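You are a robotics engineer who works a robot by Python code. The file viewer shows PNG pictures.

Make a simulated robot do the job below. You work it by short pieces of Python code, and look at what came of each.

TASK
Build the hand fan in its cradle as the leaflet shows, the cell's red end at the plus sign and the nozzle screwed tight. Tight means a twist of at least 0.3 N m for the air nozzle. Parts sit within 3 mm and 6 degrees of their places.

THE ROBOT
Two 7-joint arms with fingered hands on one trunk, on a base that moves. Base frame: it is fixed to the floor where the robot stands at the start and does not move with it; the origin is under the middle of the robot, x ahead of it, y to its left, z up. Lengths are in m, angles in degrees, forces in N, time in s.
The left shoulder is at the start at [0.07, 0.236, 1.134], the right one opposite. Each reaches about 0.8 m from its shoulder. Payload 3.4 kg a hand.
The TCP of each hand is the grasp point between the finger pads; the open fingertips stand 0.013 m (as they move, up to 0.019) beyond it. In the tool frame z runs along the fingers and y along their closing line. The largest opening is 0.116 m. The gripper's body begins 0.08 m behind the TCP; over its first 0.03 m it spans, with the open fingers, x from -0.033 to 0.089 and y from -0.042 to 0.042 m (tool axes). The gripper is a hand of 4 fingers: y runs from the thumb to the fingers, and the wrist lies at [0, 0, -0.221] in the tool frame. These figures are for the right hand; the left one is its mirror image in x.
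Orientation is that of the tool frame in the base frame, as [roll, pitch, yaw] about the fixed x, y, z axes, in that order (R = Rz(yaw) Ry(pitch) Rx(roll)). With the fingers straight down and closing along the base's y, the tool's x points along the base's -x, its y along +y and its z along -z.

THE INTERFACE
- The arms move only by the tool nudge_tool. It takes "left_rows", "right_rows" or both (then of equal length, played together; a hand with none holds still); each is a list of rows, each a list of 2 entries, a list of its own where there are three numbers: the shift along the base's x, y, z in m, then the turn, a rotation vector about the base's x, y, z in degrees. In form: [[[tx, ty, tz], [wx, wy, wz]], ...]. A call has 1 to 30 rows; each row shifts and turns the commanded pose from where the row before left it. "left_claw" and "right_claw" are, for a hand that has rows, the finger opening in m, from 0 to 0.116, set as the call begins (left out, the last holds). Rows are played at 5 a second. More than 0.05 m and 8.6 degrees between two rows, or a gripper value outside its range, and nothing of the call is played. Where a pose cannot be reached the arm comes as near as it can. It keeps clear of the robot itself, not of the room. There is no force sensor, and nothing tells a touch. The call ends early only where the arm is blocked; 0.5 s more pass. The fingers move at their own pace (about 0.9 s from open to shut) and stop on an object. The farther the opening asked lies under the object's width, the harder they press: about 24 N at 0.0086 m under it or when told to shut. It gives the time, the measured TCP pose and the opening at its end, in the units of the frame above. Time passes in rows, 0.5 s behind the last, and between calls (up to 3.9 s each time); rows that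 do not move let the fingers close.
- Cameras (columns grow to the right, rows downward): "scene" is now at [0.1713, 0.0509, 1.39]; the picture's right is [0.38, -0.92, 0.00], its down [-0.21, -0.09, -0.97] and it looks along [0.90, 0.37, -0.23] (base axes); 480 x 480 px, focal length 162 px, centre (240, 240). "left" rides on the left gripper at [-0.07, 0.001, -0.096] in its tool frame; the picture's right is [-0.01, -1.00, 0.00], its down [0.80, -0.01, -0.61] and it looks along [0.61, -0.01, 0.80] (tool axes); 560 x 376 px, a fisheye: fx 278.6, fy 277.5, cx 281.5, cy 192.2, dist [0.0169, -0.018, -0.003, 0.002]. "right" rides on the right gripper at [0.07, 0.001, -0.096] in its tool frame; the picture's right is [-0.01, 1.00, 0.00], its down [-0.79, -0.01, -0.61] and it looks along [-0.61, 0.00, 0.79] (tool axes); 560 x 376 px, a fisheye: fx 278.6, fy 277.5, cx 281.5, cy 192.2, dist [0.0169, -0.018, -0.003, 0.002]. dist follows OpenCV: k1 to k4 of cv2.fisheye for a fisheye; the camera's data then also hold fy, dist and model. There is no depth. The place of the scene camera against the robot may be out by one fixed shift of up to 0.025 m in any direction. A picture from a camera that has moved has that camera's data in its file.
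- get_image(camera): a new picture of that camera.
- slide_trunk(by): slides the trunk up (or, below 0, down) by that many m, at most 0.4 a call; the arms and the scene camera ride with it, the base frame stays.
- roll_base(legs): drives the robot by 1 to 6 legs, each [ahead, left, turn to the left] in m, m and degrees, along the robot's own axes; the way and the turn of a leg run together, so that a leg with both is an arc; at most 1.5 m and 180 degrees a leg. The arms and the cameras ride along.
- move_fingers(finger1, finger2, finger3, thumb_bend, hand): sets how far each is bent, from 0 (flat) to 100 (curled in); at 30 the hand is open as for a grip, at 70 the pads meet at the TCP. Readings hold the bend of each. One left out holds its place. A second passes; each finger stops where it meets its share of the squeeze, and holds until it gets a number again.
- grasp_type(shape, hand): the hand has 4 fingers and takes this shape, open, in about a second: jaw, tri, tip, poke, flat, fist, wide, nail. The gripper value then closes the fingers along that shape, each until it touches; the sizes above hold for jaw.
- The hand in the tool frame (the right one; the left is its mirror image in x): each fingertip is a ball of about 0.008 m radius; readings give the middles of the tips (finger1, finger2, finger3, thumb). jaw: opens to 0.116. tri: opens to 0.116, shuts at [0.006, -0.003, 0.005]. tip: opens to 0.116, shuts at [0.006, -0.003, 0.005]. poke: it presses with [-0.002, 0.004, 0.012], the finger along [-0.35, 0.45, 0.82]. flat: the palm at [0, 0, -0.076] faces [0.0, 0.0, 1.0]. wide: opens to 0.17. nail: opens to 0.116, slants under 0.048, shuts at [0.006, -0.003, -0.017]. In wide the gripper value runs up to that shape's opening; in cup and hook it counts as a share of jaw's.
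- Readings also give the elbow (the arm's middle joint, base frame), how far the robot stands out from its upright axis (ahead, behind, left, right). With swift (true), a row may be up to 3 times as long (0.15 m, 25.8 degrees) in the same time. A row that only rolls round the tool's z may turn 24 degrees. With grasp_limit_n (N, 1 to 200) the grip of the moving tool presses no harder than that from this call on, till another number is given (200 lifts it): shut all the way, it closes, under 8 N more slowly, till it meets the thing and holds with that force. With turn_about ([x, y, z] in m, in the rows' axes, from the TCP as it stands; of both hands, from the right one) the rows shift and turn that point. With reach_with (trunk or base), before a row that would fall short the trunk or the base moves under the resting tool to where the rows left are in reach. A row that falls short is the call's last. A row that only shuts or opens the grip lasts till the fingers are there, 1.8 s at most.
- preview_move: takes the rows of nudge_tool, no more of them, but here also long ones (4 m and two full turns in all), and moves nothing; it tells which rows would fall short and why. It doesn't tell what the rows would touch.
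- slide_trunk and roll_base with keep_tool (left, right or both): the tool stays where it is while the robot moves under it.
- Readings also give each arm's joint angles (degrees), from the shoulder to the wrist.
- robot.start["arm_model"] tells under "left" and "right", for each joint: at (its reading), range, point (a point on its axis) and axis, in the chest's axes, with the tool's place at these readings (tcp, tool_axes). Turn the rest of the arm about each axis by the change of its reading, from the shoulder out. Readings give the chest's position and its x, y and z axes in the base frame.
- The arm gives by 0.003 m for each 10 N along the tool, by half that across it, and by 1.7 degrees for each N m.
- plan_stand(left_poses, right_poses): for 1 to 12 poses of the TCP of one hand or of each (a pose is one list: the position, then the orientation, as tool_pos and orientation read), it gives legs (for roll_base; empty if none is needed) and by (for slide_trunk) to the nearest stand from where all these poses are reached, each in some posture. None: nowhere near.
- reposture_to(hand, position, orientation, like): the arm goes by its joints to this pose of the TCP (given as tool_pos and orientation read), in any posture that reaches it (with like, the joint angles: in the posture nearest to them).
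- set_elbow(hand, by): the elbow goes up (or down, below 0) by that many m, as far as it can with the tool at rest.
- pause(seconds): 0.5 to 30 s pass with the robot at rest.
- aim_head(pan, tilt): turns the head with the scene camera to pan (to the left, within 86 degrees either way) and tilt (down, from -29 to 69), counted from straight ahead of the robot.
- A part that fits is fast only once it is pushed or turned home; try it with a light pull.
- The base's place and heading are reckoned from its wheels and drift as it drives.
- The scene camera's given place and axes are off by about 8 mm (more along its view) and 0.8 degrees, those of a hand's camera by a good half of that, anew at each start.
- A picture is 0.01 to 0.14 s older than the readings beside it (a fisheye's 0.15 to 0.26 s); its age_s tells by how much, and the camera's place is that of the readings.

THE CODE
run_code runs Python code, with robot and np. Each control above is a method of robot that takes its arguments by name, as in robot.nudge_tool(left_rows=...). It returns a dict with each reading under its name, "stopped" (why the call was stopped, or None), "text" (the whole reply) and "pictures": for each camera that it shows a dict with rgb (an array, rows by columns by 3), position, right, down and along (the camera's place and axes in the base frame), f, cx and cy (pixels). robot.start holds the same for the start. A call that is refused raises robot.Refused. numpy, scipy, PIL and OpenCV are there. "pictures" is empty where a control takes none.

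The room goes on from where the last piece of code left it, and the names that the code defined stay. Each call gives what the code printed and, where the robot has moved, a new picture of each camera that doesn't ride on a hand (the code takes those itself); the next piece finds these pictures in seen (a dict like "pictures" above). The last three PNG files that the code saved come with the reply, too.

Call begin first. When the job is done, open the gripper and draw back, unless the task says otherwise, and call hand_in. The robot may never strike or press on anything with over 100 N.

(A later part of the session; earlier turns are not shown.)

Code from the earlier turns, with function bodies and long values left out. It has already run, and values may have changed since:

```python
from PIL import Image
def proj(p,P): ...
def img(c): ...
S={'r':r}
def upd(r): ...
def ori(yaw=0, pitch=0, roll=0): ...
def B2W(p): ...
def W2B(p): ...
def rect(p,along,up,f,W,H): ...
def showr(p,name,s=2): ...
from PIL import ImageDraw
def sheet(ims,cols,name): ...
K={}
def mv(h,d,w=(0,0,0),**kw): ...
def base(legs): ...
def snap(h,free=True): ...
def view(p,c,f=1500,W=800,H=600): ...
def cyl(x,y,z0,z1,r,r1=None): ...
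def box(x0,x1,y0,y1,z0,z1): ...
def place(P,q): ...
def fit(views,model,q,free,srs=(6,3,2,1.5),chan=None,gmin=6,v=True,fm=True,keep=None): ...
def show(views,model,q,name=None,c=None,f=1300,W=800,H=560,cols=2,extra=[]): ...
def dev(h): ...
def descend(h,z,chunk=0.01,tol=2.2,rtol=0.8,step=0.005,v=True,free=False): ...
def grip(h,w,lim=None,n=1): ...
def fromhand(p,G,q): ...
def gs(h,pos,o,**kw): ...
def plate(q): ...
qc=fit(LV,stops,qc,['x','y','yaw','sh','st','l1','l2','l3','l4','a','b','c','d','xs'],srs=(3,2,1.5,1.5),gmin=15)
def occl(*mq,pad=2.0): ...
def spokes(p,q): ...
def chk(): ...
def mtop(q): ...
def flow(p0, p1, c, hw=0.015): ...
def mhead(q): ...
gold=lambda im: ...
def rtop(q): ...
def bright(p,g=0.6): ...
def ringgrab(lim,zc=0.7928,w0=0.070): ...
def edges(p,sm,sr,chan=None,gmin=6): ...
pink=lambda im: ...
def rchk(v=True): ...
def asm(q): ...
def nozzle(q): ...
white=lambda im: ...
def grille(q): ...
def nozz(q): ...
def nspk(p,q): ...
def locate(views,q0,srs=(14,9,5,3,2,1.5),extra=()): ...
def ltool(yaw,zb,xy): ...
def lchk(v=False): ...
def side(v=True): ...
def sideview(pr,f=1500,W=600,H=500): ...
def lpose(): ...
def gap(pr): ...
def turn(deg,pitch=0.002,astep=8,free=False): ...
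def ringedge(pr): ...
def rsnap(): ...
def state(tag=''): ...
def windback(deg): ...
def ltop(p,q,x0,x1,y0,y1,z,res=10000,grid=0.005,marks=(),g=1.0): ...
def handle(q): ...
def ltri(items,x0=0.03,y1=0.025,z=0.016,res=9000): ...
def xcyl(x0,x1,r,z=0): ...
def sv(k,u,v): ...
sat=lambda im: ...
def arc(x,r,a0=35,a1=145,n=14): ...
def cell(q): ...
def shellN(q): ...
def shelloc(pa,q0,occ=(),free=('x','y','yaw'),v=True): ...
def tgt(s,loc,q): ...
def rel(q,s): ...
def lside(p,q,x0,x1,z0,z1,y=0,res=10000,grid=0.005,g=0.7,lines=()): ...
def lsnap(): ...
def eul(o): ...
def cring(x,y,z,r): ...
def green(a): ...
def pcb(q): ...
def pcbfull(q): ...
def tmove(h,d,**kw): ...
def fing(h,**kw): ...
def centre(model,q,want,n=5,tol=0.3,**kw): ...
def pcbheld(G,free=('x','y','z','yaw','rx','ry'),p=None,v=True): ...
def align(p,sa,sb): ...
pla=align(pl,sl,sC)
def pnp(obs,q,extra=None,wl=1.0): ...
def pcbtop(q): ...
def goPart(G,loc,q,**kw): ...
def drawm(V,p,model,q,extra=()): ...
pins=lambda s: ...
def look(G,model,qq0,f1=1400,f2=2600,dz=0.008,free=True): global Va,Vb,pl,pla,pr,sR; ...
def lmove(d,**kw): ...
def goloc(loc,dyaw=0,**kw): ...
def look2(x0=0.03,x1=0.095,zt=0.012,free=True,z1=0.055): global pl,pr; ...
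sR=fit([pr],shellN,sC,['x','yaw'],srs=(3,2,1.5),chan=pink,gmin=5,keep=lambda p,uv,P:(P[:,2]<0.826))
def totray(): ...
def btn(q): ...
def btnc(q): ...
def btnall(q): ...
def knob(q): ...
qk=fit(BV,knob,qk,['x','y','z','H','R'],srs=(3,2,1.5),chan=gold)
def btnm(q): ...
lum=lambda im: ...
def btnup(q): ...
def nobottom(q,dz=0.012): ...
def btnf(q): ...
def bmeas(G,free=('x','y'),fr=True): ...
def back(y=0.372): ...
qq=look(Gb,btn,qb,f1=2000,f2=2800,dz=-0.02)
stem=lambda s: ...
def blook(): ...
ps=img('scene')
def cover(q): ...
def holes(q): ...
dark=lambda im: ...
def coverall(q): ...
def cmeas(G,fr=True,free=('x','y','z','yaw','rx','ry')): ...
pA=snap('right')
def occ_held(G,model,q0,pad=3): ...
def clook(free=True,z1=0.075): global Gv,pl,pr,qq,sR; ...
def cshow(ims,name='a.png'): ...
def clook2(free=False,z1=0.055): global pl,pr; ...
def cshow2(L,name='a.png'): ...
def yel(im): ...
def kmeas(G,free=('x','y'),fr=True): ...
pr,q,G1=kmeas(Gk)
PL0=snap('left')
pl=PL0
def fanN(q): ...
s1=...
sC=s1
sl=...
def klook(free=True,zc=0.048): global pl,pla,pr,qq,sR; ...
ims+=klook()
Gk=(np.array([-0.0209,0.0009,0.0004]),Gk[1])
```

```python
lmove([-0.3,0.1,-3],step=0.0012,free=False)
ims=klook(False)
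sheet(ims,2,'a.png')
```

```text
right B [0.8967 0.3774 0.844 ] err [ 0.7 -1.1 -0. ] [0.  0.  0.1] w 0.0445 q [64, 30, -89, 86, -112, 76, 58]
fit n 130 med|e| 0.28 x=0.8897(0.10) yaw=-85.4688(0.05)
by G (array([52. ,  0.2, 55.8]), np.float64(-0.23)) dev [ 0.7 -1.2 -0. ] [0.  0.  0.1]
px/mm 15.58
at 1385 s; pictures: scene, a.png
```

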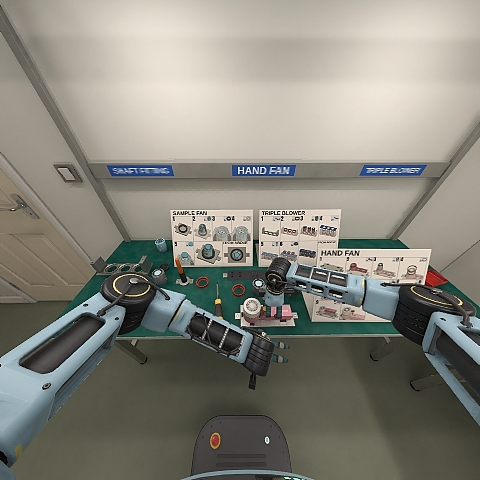

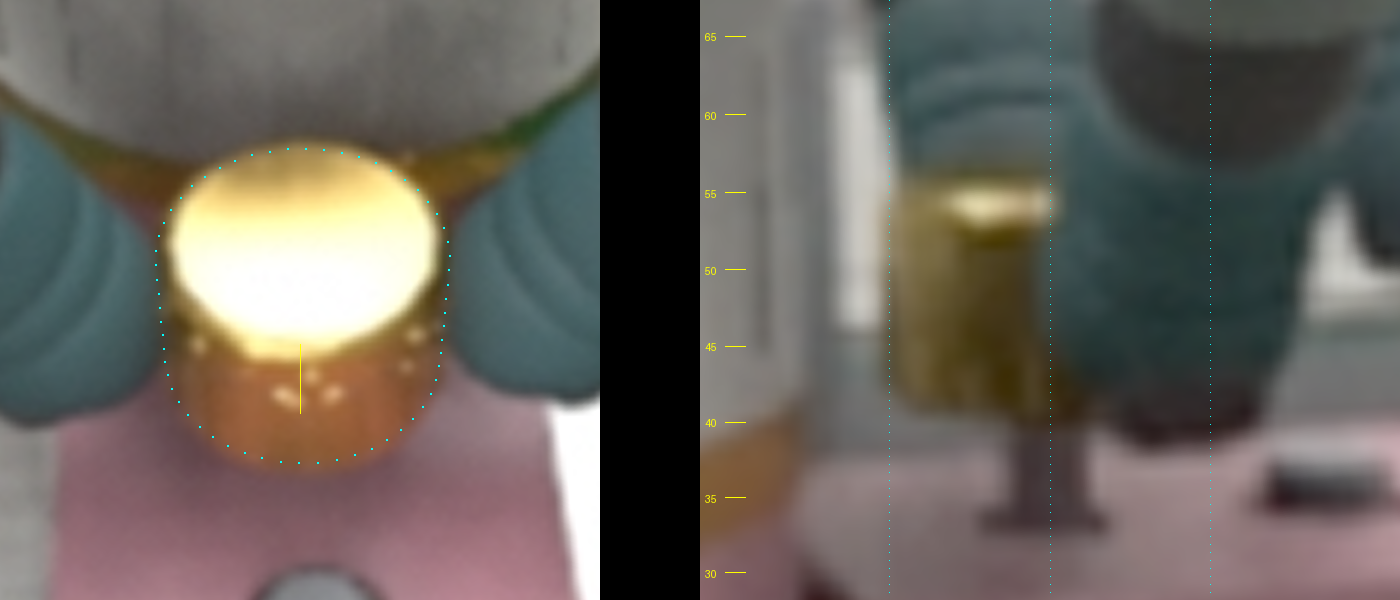

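```python
lmove([0,0,-2.5],step=0.001,free=False)
ims=klook(False)
sheet(ims,2,'a.png')
```

```text
right B [0.8973 0.3783 0.8425] err [ 1.3 -0.3  1. ] [0.  0.  0.1] w 0.0445 q [64, 30, -89, 86, -112, 76, 58]
fit n 129 med|e| 0.24 x=0.8907(0.09) yaw=-85.5265(0.05)
by G (array([51.2,  0.1, 53.6]), np.float64(-0.17)) dev [ 1.3 -0.3  0.9] [0.  0.  0.1]
px/mm 15.58
at 1387 s; pictures: scene, a.png
```

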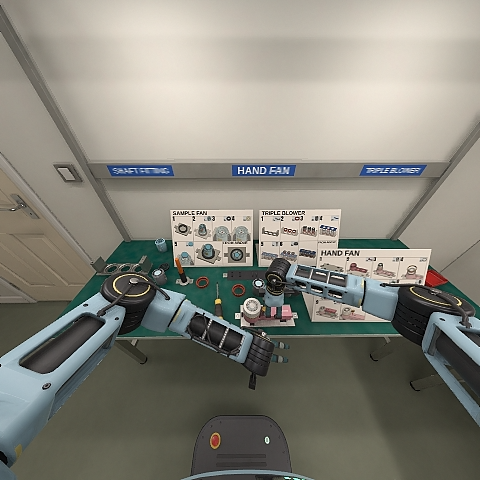

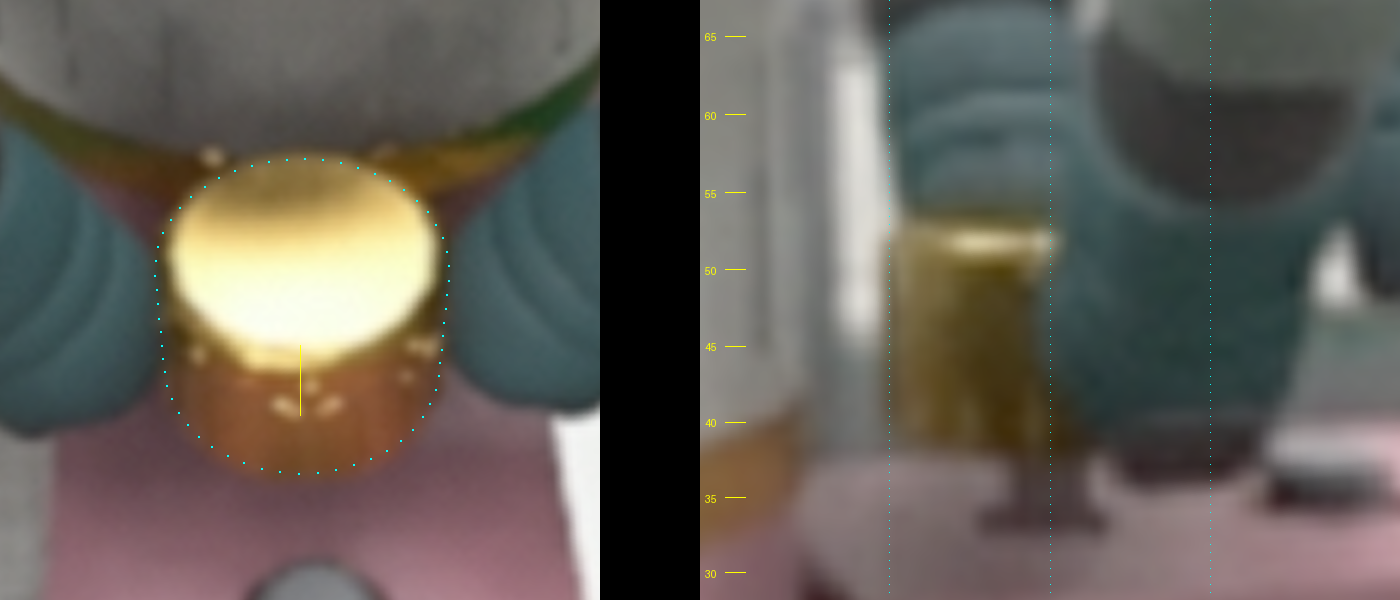

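```python
ims=[]
for dz in (-2,-2):
    lmove([0,0,dz],step=0.001,free=False)
    ims+=klook(False)
sheet(ims,2,'a.png')
```

```text
right B [0.8975 0.3781 0.841 ] err [ 1.5 -0.4  1.5] [0.  0.  0.1] w 0.0445 q [63, 30, -89, 86, -112, 75, 58]
fit n 129 med|e| 0.23 x=0.8903(0.10) yaw=-85.4589(0.05)
by G (array([51.7,  0.3, 52.4]), np.float64(-0.24)) dev [ 1.4 -0.6  1.5] [0.  0.  0.1]
px/mm 15.58
right B [0.8965 0.3795 0.8372] err [ 0.5  0.9 -0.3] [0.  0.  0.1] w 0.0445 q [63, 29, -90, 86, -112, 75, 58]
fit n 130 med|e| 0.41 x=0.8897(0.09) yaw=-85.4765(0.05)
by G (array([50.9,  0.4, 48.8]), np.float64(-0.22)) dev [ 0.5  0.7 -0.4] [0.  0.  0.1]
px/mm 15.58
at 1390 s; pictures: scene, a.png
```

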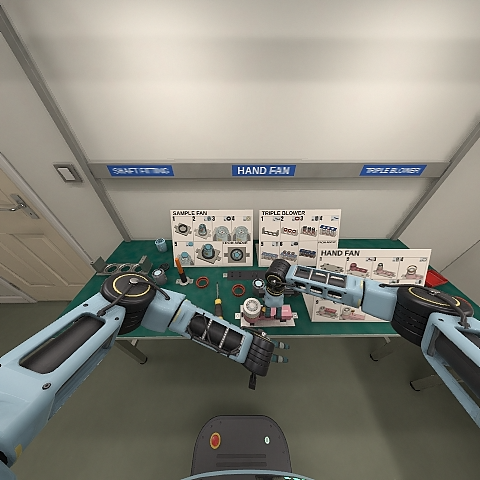

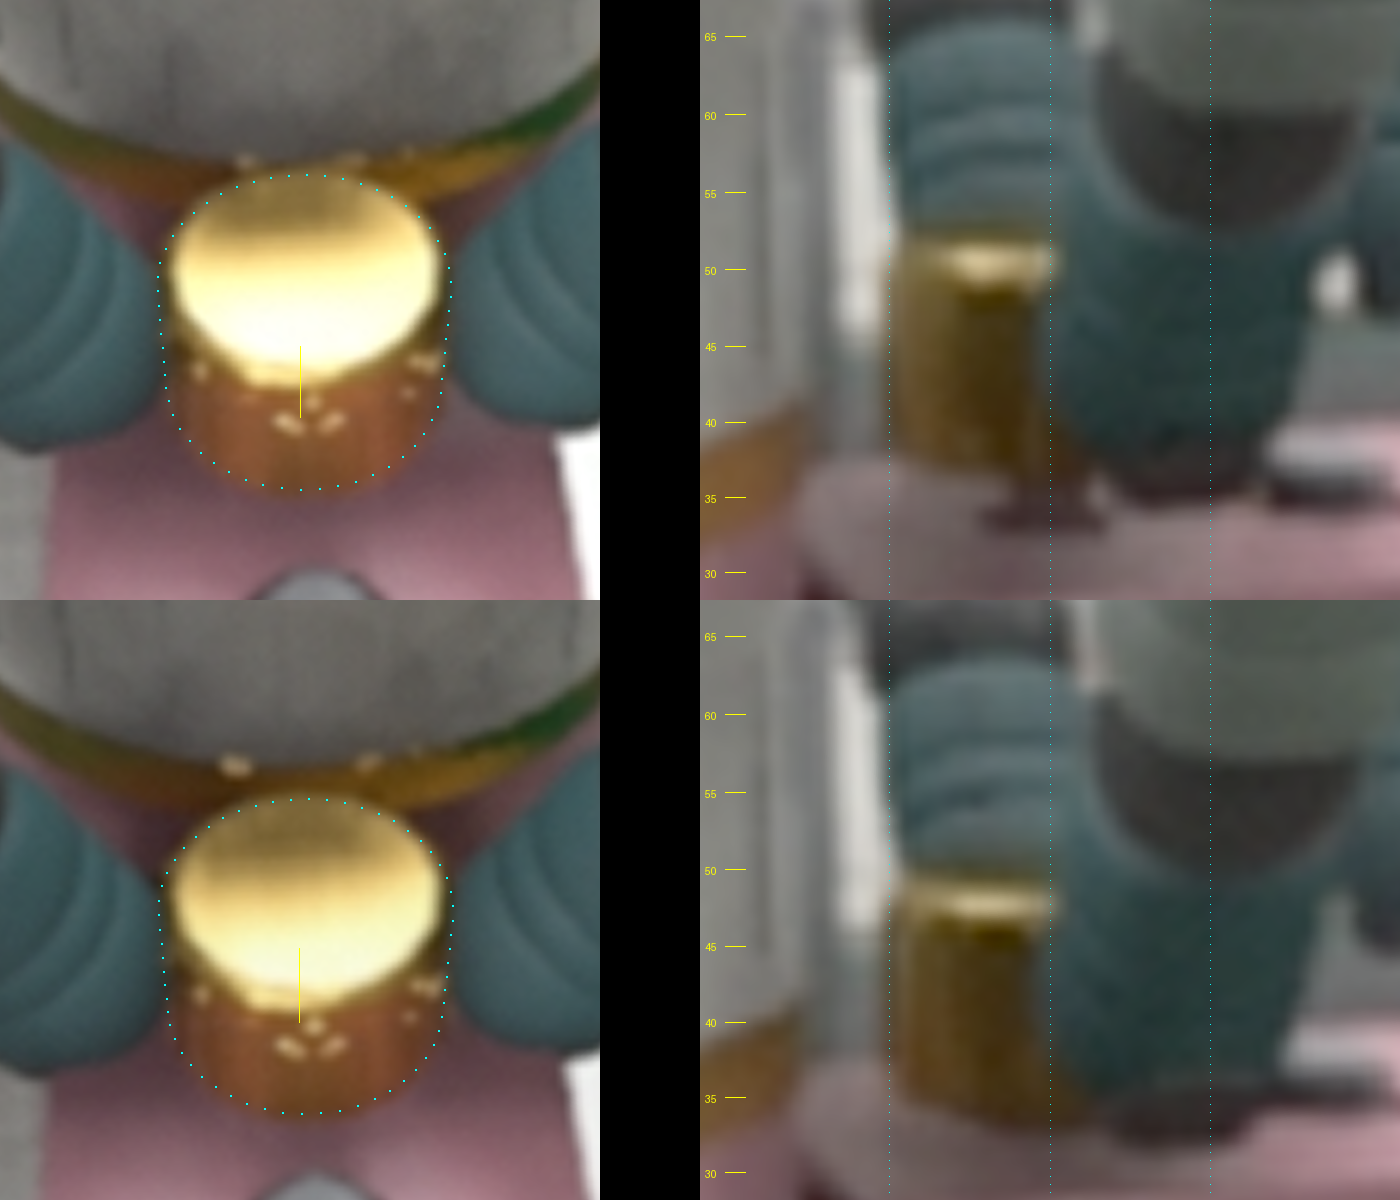

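```python
fing('right',finger2=61,finger3=61)
fing('right',finger2=57,finger3=57)
lmove([3,0,24],step=0.006)
gs('left',[0.788,0.385,0.812],ori(-177,-22,0),step=0.015)
PL0=snap('left'); pl=PL0
sl=fit([pl],fanN,sl,['x','y','z'],srs=(5,3,2,1.5),chan=pink,gmin=4,keep=lambda p,uv,P:(P[:,2]<0.824))
def kside(): return lside(lsnap(),sl,0.03,0.08,0.025,0.065,res=12000)
ims=[kside()]
grip('right',0.012,lim=40,n=3)
ty=S['r']['right_fingertips'][1][1]*1000
goloc([70.5,ty+1,68],step=0.006)
ims.append(kside())
for z in (62,60,58,56.5):
    ok=descend('right',sC['z']+z/1000,chunk=0.003,step=0.0015,tol=5)
    ims.append(kside())
    if not ok: break
sheet(ims,3,'a.png')
```

```text
bend [55.0, 61.0, 61.0, 55.0] w 0.0445 [[0.0187, 0.0303, 0.0047], [-0.0189, 0.0208, 0.004], [-0.0192, -0.0212, 0.0034], [0.018, -0.0299, 0.0046]] None
bend [55.0, 57.0, 56.0, 55.0] w 0.0445 [[0.0187, 0.0303, 0.0047], [-0.0192, 0.0282, 0.0045], [-0.019, -0.0279, 0.0035], [0.018, -0.0299, 0.0046]] None
right B [0.8976 0.3758 0.8625] err [1.4 0.3 1. ] [0.  0.  0.1] w 0.0445 q [65, 31, -88, 89, -111, 78, 59]
left B [0.7874 0.3853 0.8117] err [-0.6  0.3 -0.3] [ 0.1 -0.2 -0.1] w 0.1701 q [65, -5, -113, 87, 42, -75, 18]
fit n 107 med|e| 0.26 x=0.8931(0.22) y=0.4490(0.11) z=0.7868(0.10)
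grip 0.0118 [[0.0192, 0.0135, 0.0037], [-0.0186, 0.0135, 0.005], [-0.0183, -0.014, 0.0046], [0.0177, -0.0137, 0.0044]] dev [ 1.6 -0.3  0.1] [0. 0. 0.]
right B [0.912  0.3813 0.855 ] err [ 2.   0.3 -0.8] [-0.   0.   0.2] w 0.0118 q [65, 29, -88, 84, -110, 77, 57]
  z 0.8526 dev [-1.1 -1.5  0.9] [-0.   0.   0.1] w 0.0118
  z 0.8498 dev [ 0.1 -0.5  0.5] [-0.   0.   0.1] w 0.0118
  z 0.8478 dev [-1.7 -0.2  1.6] [0.2 0.1 0. ] w 0.0126
  z 0.8458 dev [-1.4 -0.2  4. ] [0.3 0.1 0. ] w 0.0119
  z 0.8443 dev [ 0.4 -1.1  6.5] [0.4 0.2 0. ] w 0.0122
  contact?
at 1404 s; pictures: scene, a.png
```

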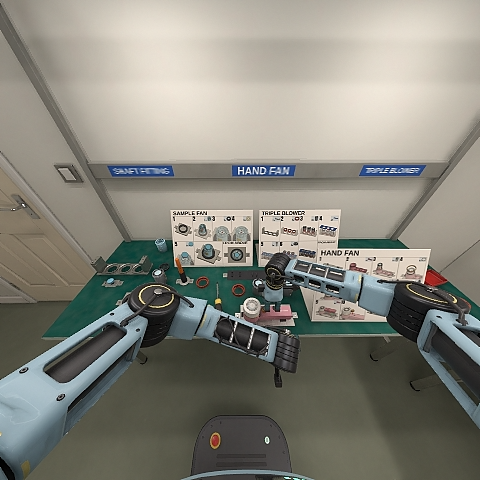

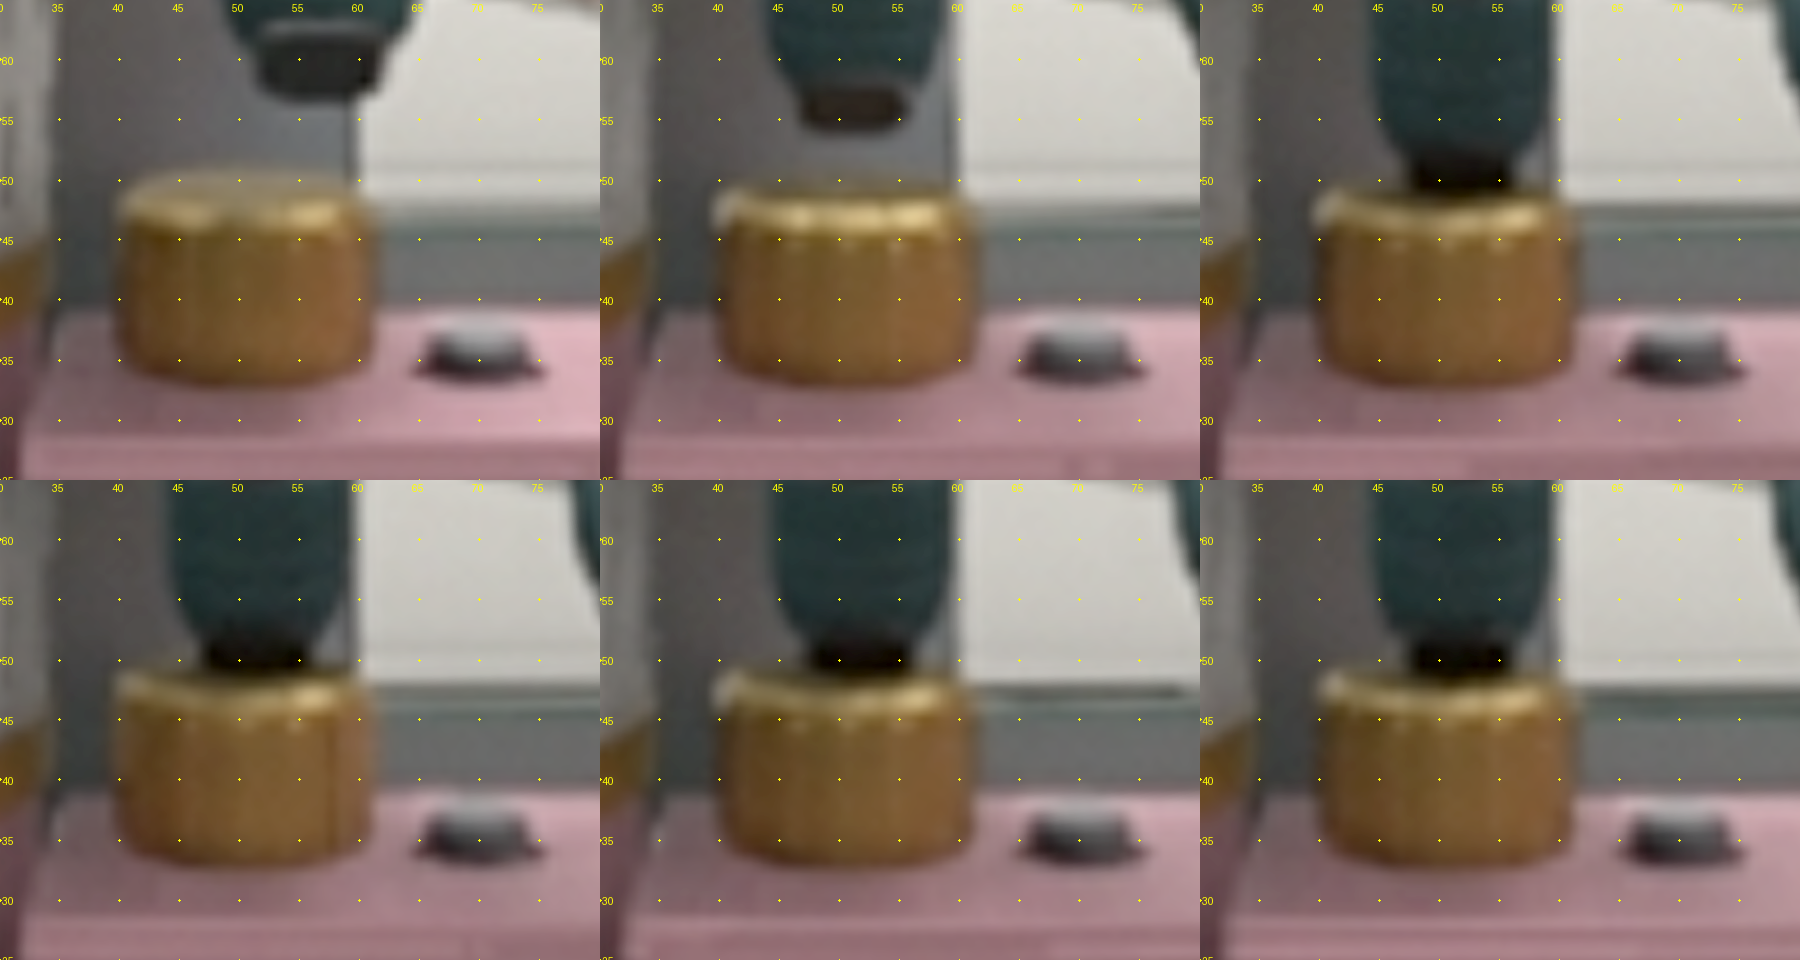

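```python
lmove([0,0,12],step=0.004,free=False)
lmove([20,-14,45],step=0.01)
grip('right',0.1,lim=200,n=3)
goloc([80,0,125],step=0.015); F1=snap('right')
goloc([110,0,100],step=0.015); F2=snap('right')
gs('left',[0.765,0.405,0.815],ori(-177,-22,0),step=0.015)
PL0=snap('left'); pl=PL0
s1=fit([F1,F2],fanN,sC,['x','y','yaw'],srs=(3,2,1.5),chan=pink,gmin=5,keep=lambda p,uv,P:(P[:,2]<0.826))
c1=fit([F1,F2],plate,dict(qc,x=s1['x'],y=s1['y'],z=s1['z'],yaw=s1['yaw']),['x','y','yaw'],srs=(4,3,2,1.5),gmin=25,keep=occl((fanN,s1),pad=4))
print('fan in cradle',rel(s1,c1))
sl=fit([pl],fanN,sl,['x','y','z'],srs=(5,3,2,1.5),chan=pink,gmin=4,keep=lambda p,uv,P:(P[:,2]<0.824))
lside(pl,sl,-0.05,0.18,-0.02,0.085,res=6000,grid=0.01).save('a.png')
showr(F2,'b.png')
sheet([ltop(pA,dict(sC,x=0.8926,y=0.4473,yaw=-86.14),-0.035,0.035,-0.035,0.035,0.0765,res=8000,grid=0.05),ltop(F1,s1,-0.035,0.035,-0.035,0.035,0.0765,res=8000,grid=0.05)],2,'c.png')
```

```text
right B [0.9096 0.3807 0.8562] err [-0.8 -0.4 -0.1] [ 0. -0.  0.] w 0.012 q [65, 29, -88, 84, -110, 77, 56]
right B [0.8968 0.3591 0.9021] err [-1.  -1.   0.8] [ 0.1 -0.1  0. ] w 0.0121 q [68, 36, -86, 95, -108, 82, 59]
grip 0.0999 [[0.0192, 0.0566, 0.0054], [-0.0184, 0.0584, 0.0057], [-0.0183, -0.0567, 0.0048], [0.0186, -0.0571, 0.005]] dev [-0.9 -0.5  0.5] [-0.1  0.   0. ]
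right B [0.8964 0.3702 0.9115] err [ 0.2 -0.2 -1.3] [ 0.  -0.   0.1] w 0.0999 q [69, 34, -85, 95, -107, 83, 60]
right B [0.8988 0.3403 0.8891] err [ 0.4 -0.2  1.3] [-0.1 -0.  -0.2] w 0.0999 q [67, 38, -86, 95, -109, 80, 57]
left B [0.7637 0.4069 0.8159] err [-1.3  1.9  0.9] [ 0.  -0.2 -0.1] w 0.1701 q [65, -1, -114, 95, 39, -78, 22]
fit n 243 med|e| 0.34 x=0.8913(0.11) y=0.4505(0.31) yaw=-86.0398(0.05)
fit n 306 med|e| 0.31 x=0.8915(0.07) y=0.4483(0.10) yaw=-85.8830(0.04)
fan in cradle (array([-2.2, -0.1,  0. ]), np.float64(-0.16))
fit n 82 med|e| 0.25 x=0.8932(0.40) y=0.4493(0.17) z=0.7875(0.16)
at 1412 s; pictures: scene, a.png, b.png, c.png
```

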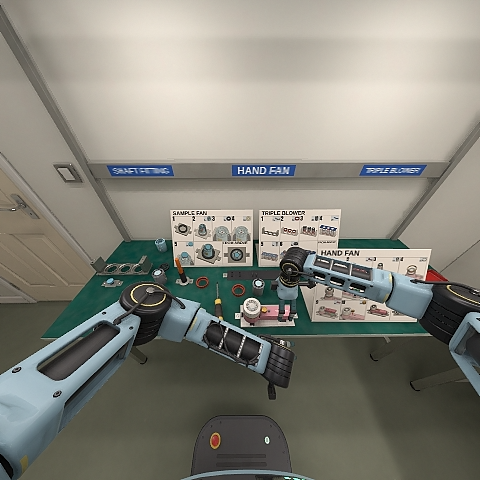

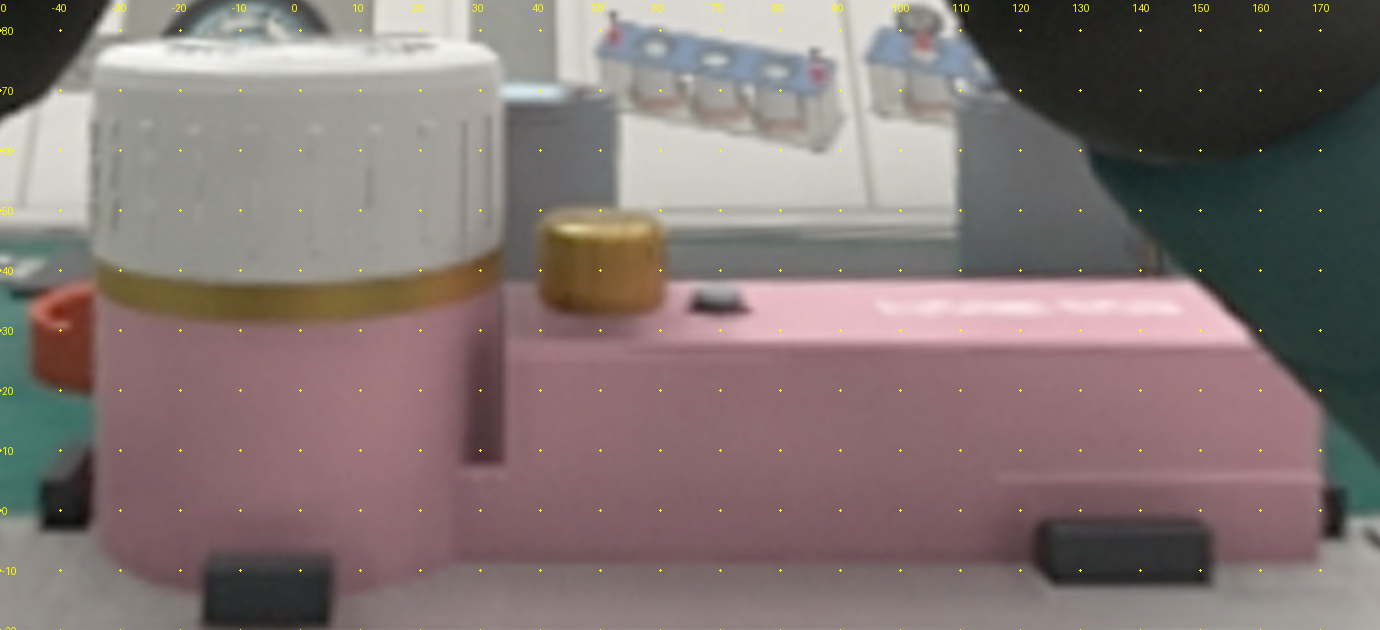

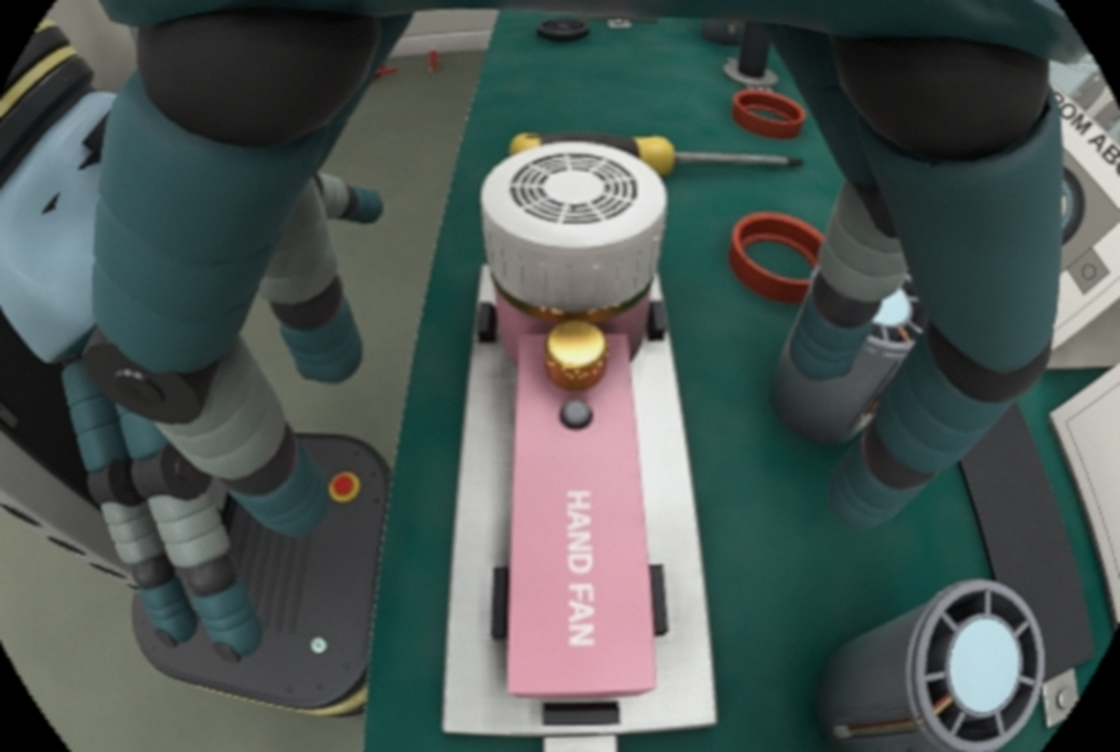

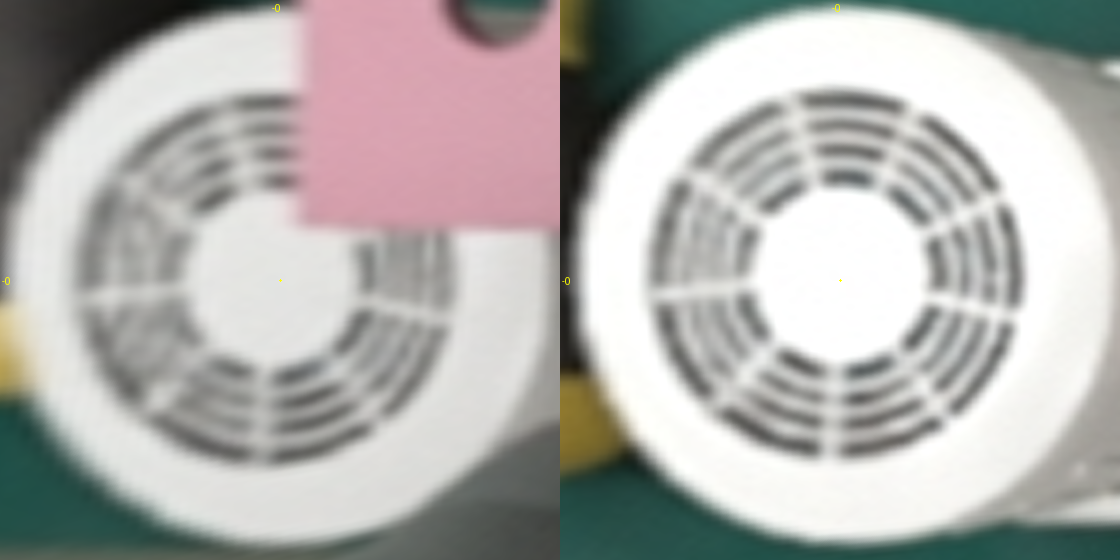

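```python
goloc([92,0,75],step=0.015); F3=snap('right')
s3=fit([F3],fanN,s1,['x','y','yaw'],srs=(3,2,1.5),chan=pink,gmin=5,keep=lambda p,uv,P:(P[:,2]<0.826))
goloc([105,0,75],step=0.015); F4=snap('right')
s4=fit([F4],fanN,s1,['x','y','yaw'],srs=(3,2,1.5),chan=pink,gmin=5,keep=lambda p,uv,P:(P[:,2]<0.826))
ims=[ltop(F2,s1,0.11,0.18,-0.035,0.035,0.008,res=8000,g=0.6),ltop(F4,s4,0.11,0.18,-0.035,0.035,0.008,res=8000,g=0.6)]
gs('left',[0.755,0.46,0.83],ori(-180,-22,0),step=0.015)
gs('left',[0.775,0.478,0.812],ori(-177,-22,0),step=0.015); pH=snap('left')
sH=fit([pH],fanN,sl,['x','y','z'],srs=(5,3,2,1.5),chan=pink,gmin=4,keep=lambda p,uv,P:(P[:,2]<0.824))
ims.append(lside(pH,sH,-0.06,0.01,-0.02,0.05,res=8000,g=0.6))
sheet(ims,3,'a.png')
```

```text
right B [0.8967 0.358  0.8644] err [-0.4 -0.5  1.6] [-0.5  0.2 -0.4] w 0.0999 q [65, 34, -88, 91, -111, 78, 58]
fit n 153 med|e| 0.15 x=0.8913(0.10) y=0.4517(0.45) yaw=-85.9570(0.05)
right B [0.8979 0.3453 0.8633] err [-0.2 -0.3  0.5] [ 0.1 -0.1  0.1] w 0.0999 q [64, 37, -87, 92, -110, 77, 56]
fit n 148 med|e| 0.22 x=0.8908(0.10) y=0.4502(0.16) yaw=-85.8718(0.05)
left B [0.7549 0.4604 0.8294] err [-0.1  0.4 -0.6] [-0.4 -0.   0.1] w 0.1701 q [70, 9, -117, 110, 37, -77, 23]
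left B [0.7772 0.4773 0.8121] err [ 2.2 -0.7  0.1] [-0.   0.2 -0.1] w 0.1701 q [69, 11, -117, 105, 37, -74, 21]
fit n 32 med|e| 0.3 x=0.8912(2.19) y=0.4494(0.20) z=0.7878(0.93)
at 1418 s; pictures: scene, a.png
```

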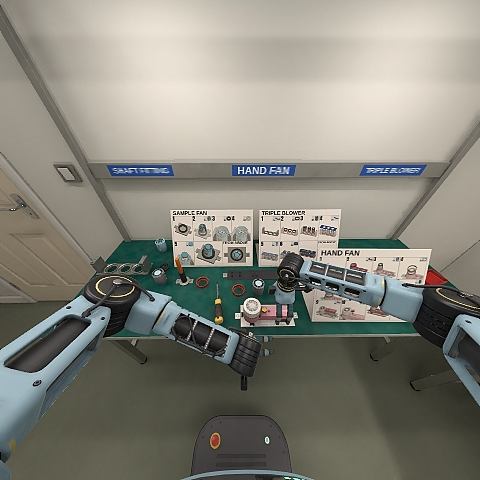

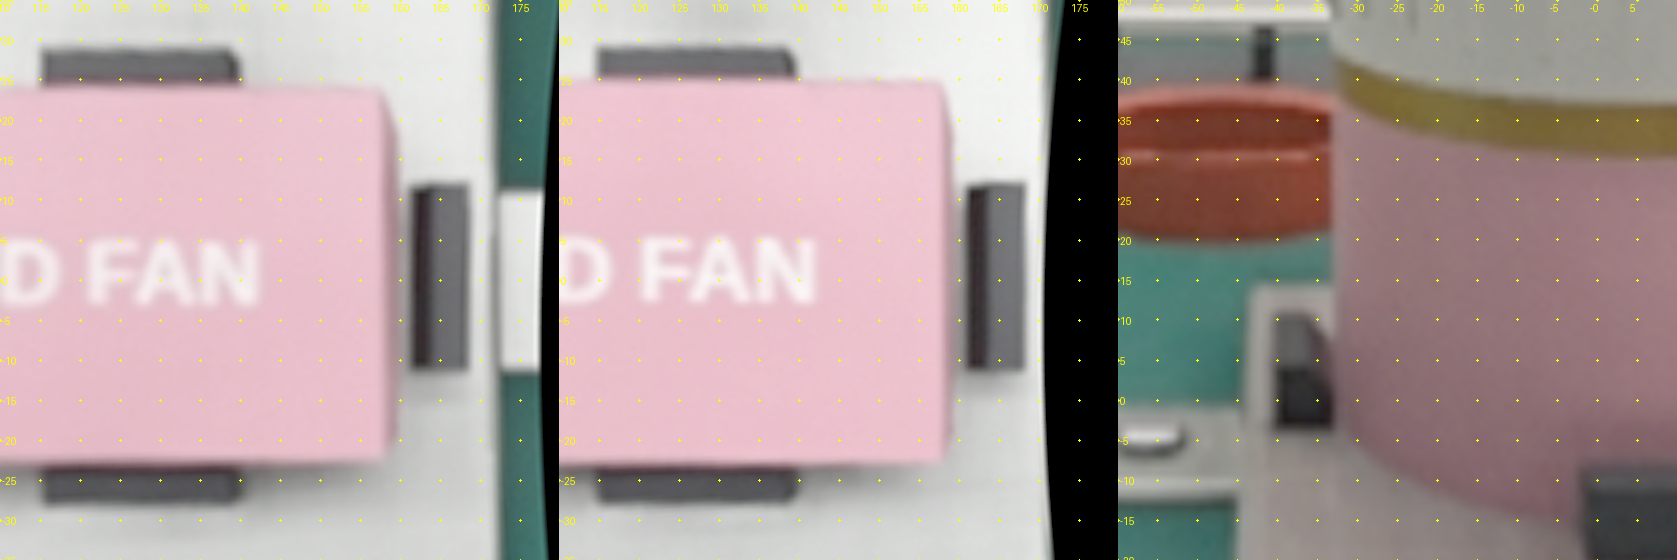

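```python
gs('left',[0.745,0.48,0.87],ori(-180,-20,0),v=False)
gs('left',[0.70,0.62,1.03],ori(-180,-10,0))
gs('right',[0.89,0.34,0.98],ori(93.8,0,0),claw=0.116)
Fz=snap('right')
gs('right',[0.78,0.30,1.03],ori(60,0,0))
base([[-0.12,0,0]])
upd(robot.pause(seconds=3))
ps=img('scene'); p0=robot.start['pictures']['scene']
Image.fromarray(rect(ps,B2W([0.98,0.55,0.8])-ps['position'],[0,0,1],700,1400,600)['rgb']).save('a.png')
showr(Fz,'b.png')
print(S['r']['left_gripper_width'],S['r']['right_gripper_width'])
```

```text
CANNOT [0.7, 0.62, 1.03] Rotation.from_matrix(array([[ 0.9775,  0.1219,  0.1724],
                            [ 0.12  , -0.9925,  0.0212],
                            [ 0.1736,  0.    , -0.9848]])) left hand would fall short: row 3 (row 3: joint 4 at its end (1 is at the shoulder); short by 0.066 m and 3.0 degrees; the last pose is in reach with the trunk moved by -0.15 m; with reach_with the robot looks for a place from which the rows are in reach)
Traceback (most recent call last):
  File "code174", line 2, in <module>
    gs('left',[0.70,0.62,1.03],ori(-180,-10,0))
    ~~^^^^^^^^^^^^^^^^^^^^^^^^^^^^^^^^^^^^^^^^^
  File "code33", line 28, in gs
    if not can(h,pos,o): raise Halt('reach')
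                         ^^^^^^^^^^^^^^^^^^^
Halt: reach
at 1419 s; pictures: scene
```

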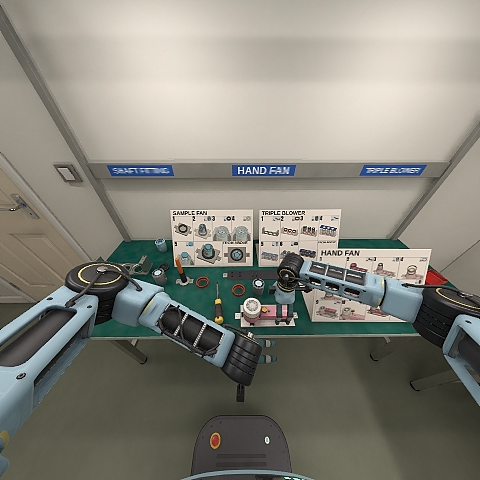

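```python
gs('left',[0.74,0.52,1.0],ori(-180,-10,0))
gs('right',[0.89,0.34,0.98],ori(93.8,0,0),claw=0.116)
Fz=snap('right')
gs('right',[0.86,0.35,1.0],ori(93.8,0,0))
base([[-0.2,0,0]])
upd(robot.pause(seconds=3))
ps=img('scene')
Image.fromarray(rect(ps,B2W([0.98,0.55,0.8])-ps['position'],[0,0,1],800,1400,600)['rgb']).save('a.png')
showr(Fz,'b.png')
print(S['r']['left_gripper_width'],S['r']['right_gripper_width'],W2B(K['right']['p']),W2B(K['left']['p']))
```

```text
left B [0.7395 0.5191 0.9997] err [-0.5 -0.9 -0.3] [ 0.1  0.3 -0.2] w 0.1701 q [87, 29, -96, 131, 72, -87, 9]
right B [0.8912 0.3384 0.9826] err [ 1.2 -1.6  2.6] [0.1 0.1 0. ] w 0.1155 q [75, 42, -80, 103, -100, 91, 59]
right B [0.8592 0.3481 1.0002] err [-0.8 -1.9  0.2] [ 0.  -0.2  0.1] w 0.1155 q [75, 44, -79, 111, -99, 94, 66]
base [0.2218 0.4462 0.    ] 10.7 stands [0.508, 0.263, 0.402, 0.472]
0.1701 0.1155 [0.6579 0.3348 1.0017] [0.5377 0.5049 0.9988]
at 1430 s; pictures: scene, a.png, b.png
```

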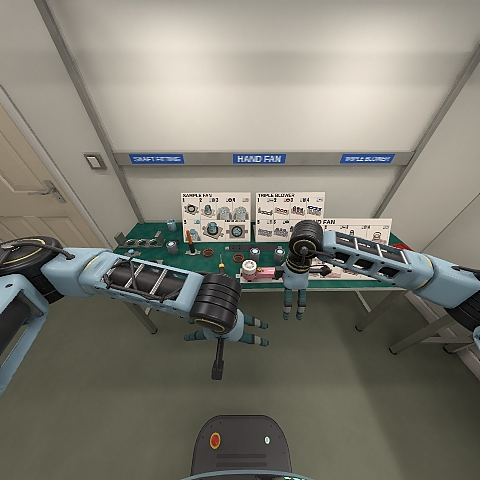

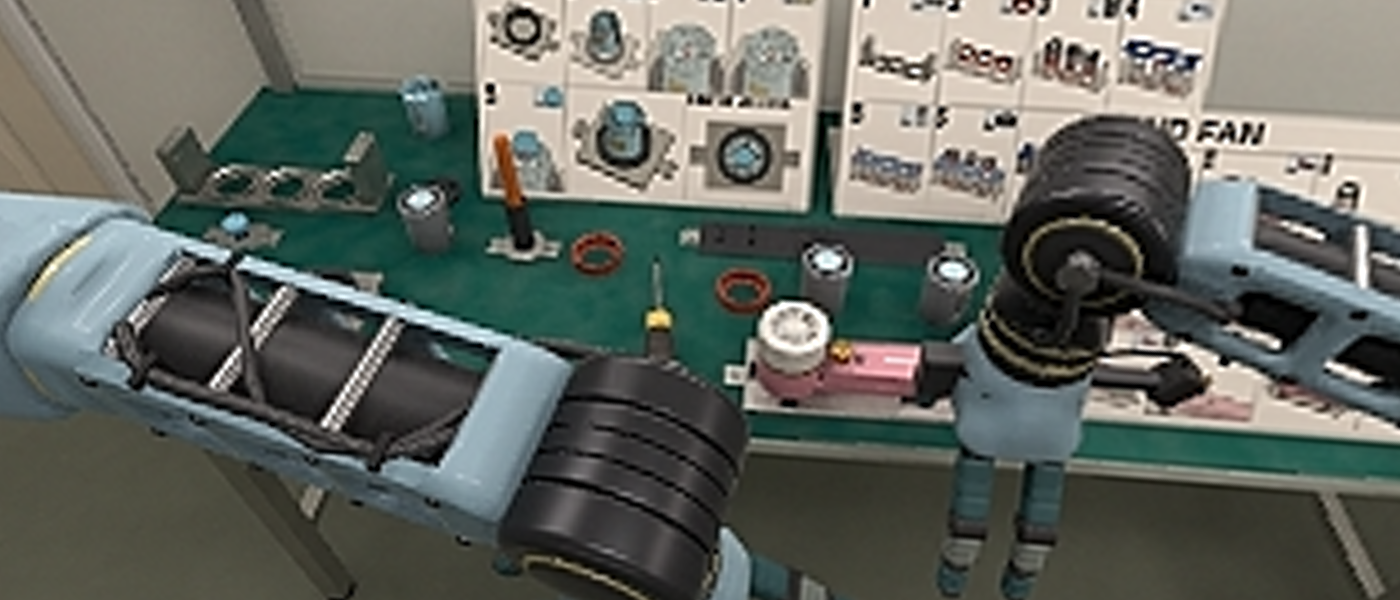

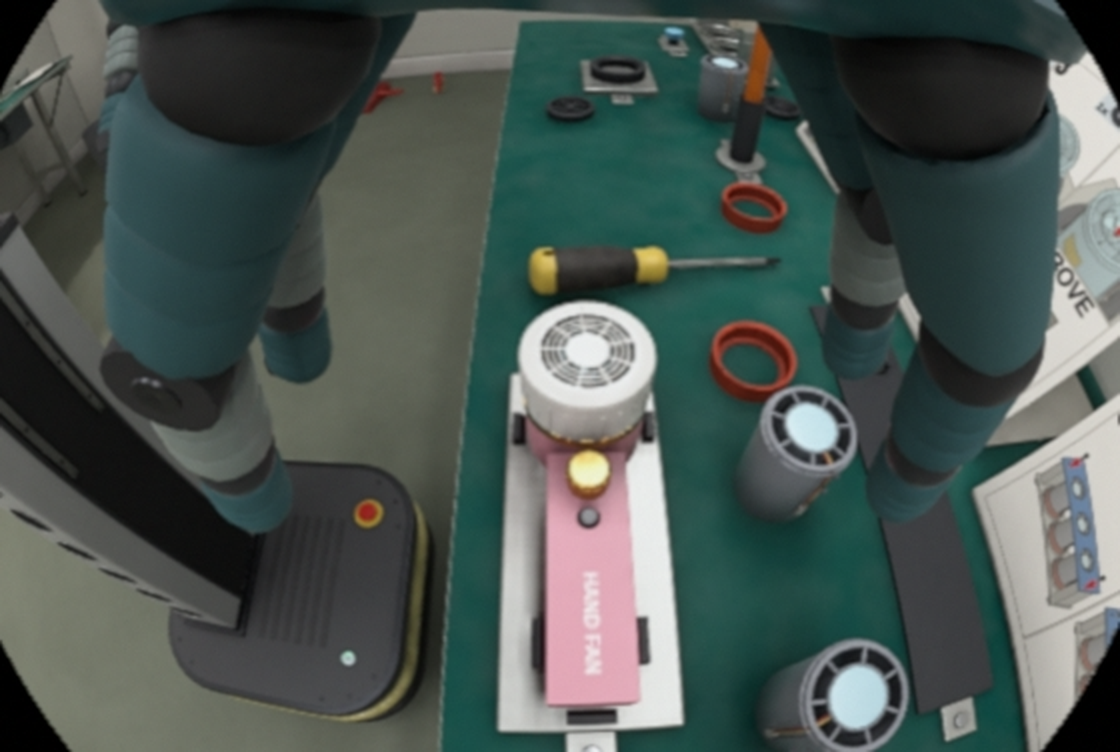

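Request:
hand_in()

```text
Handed in.
```

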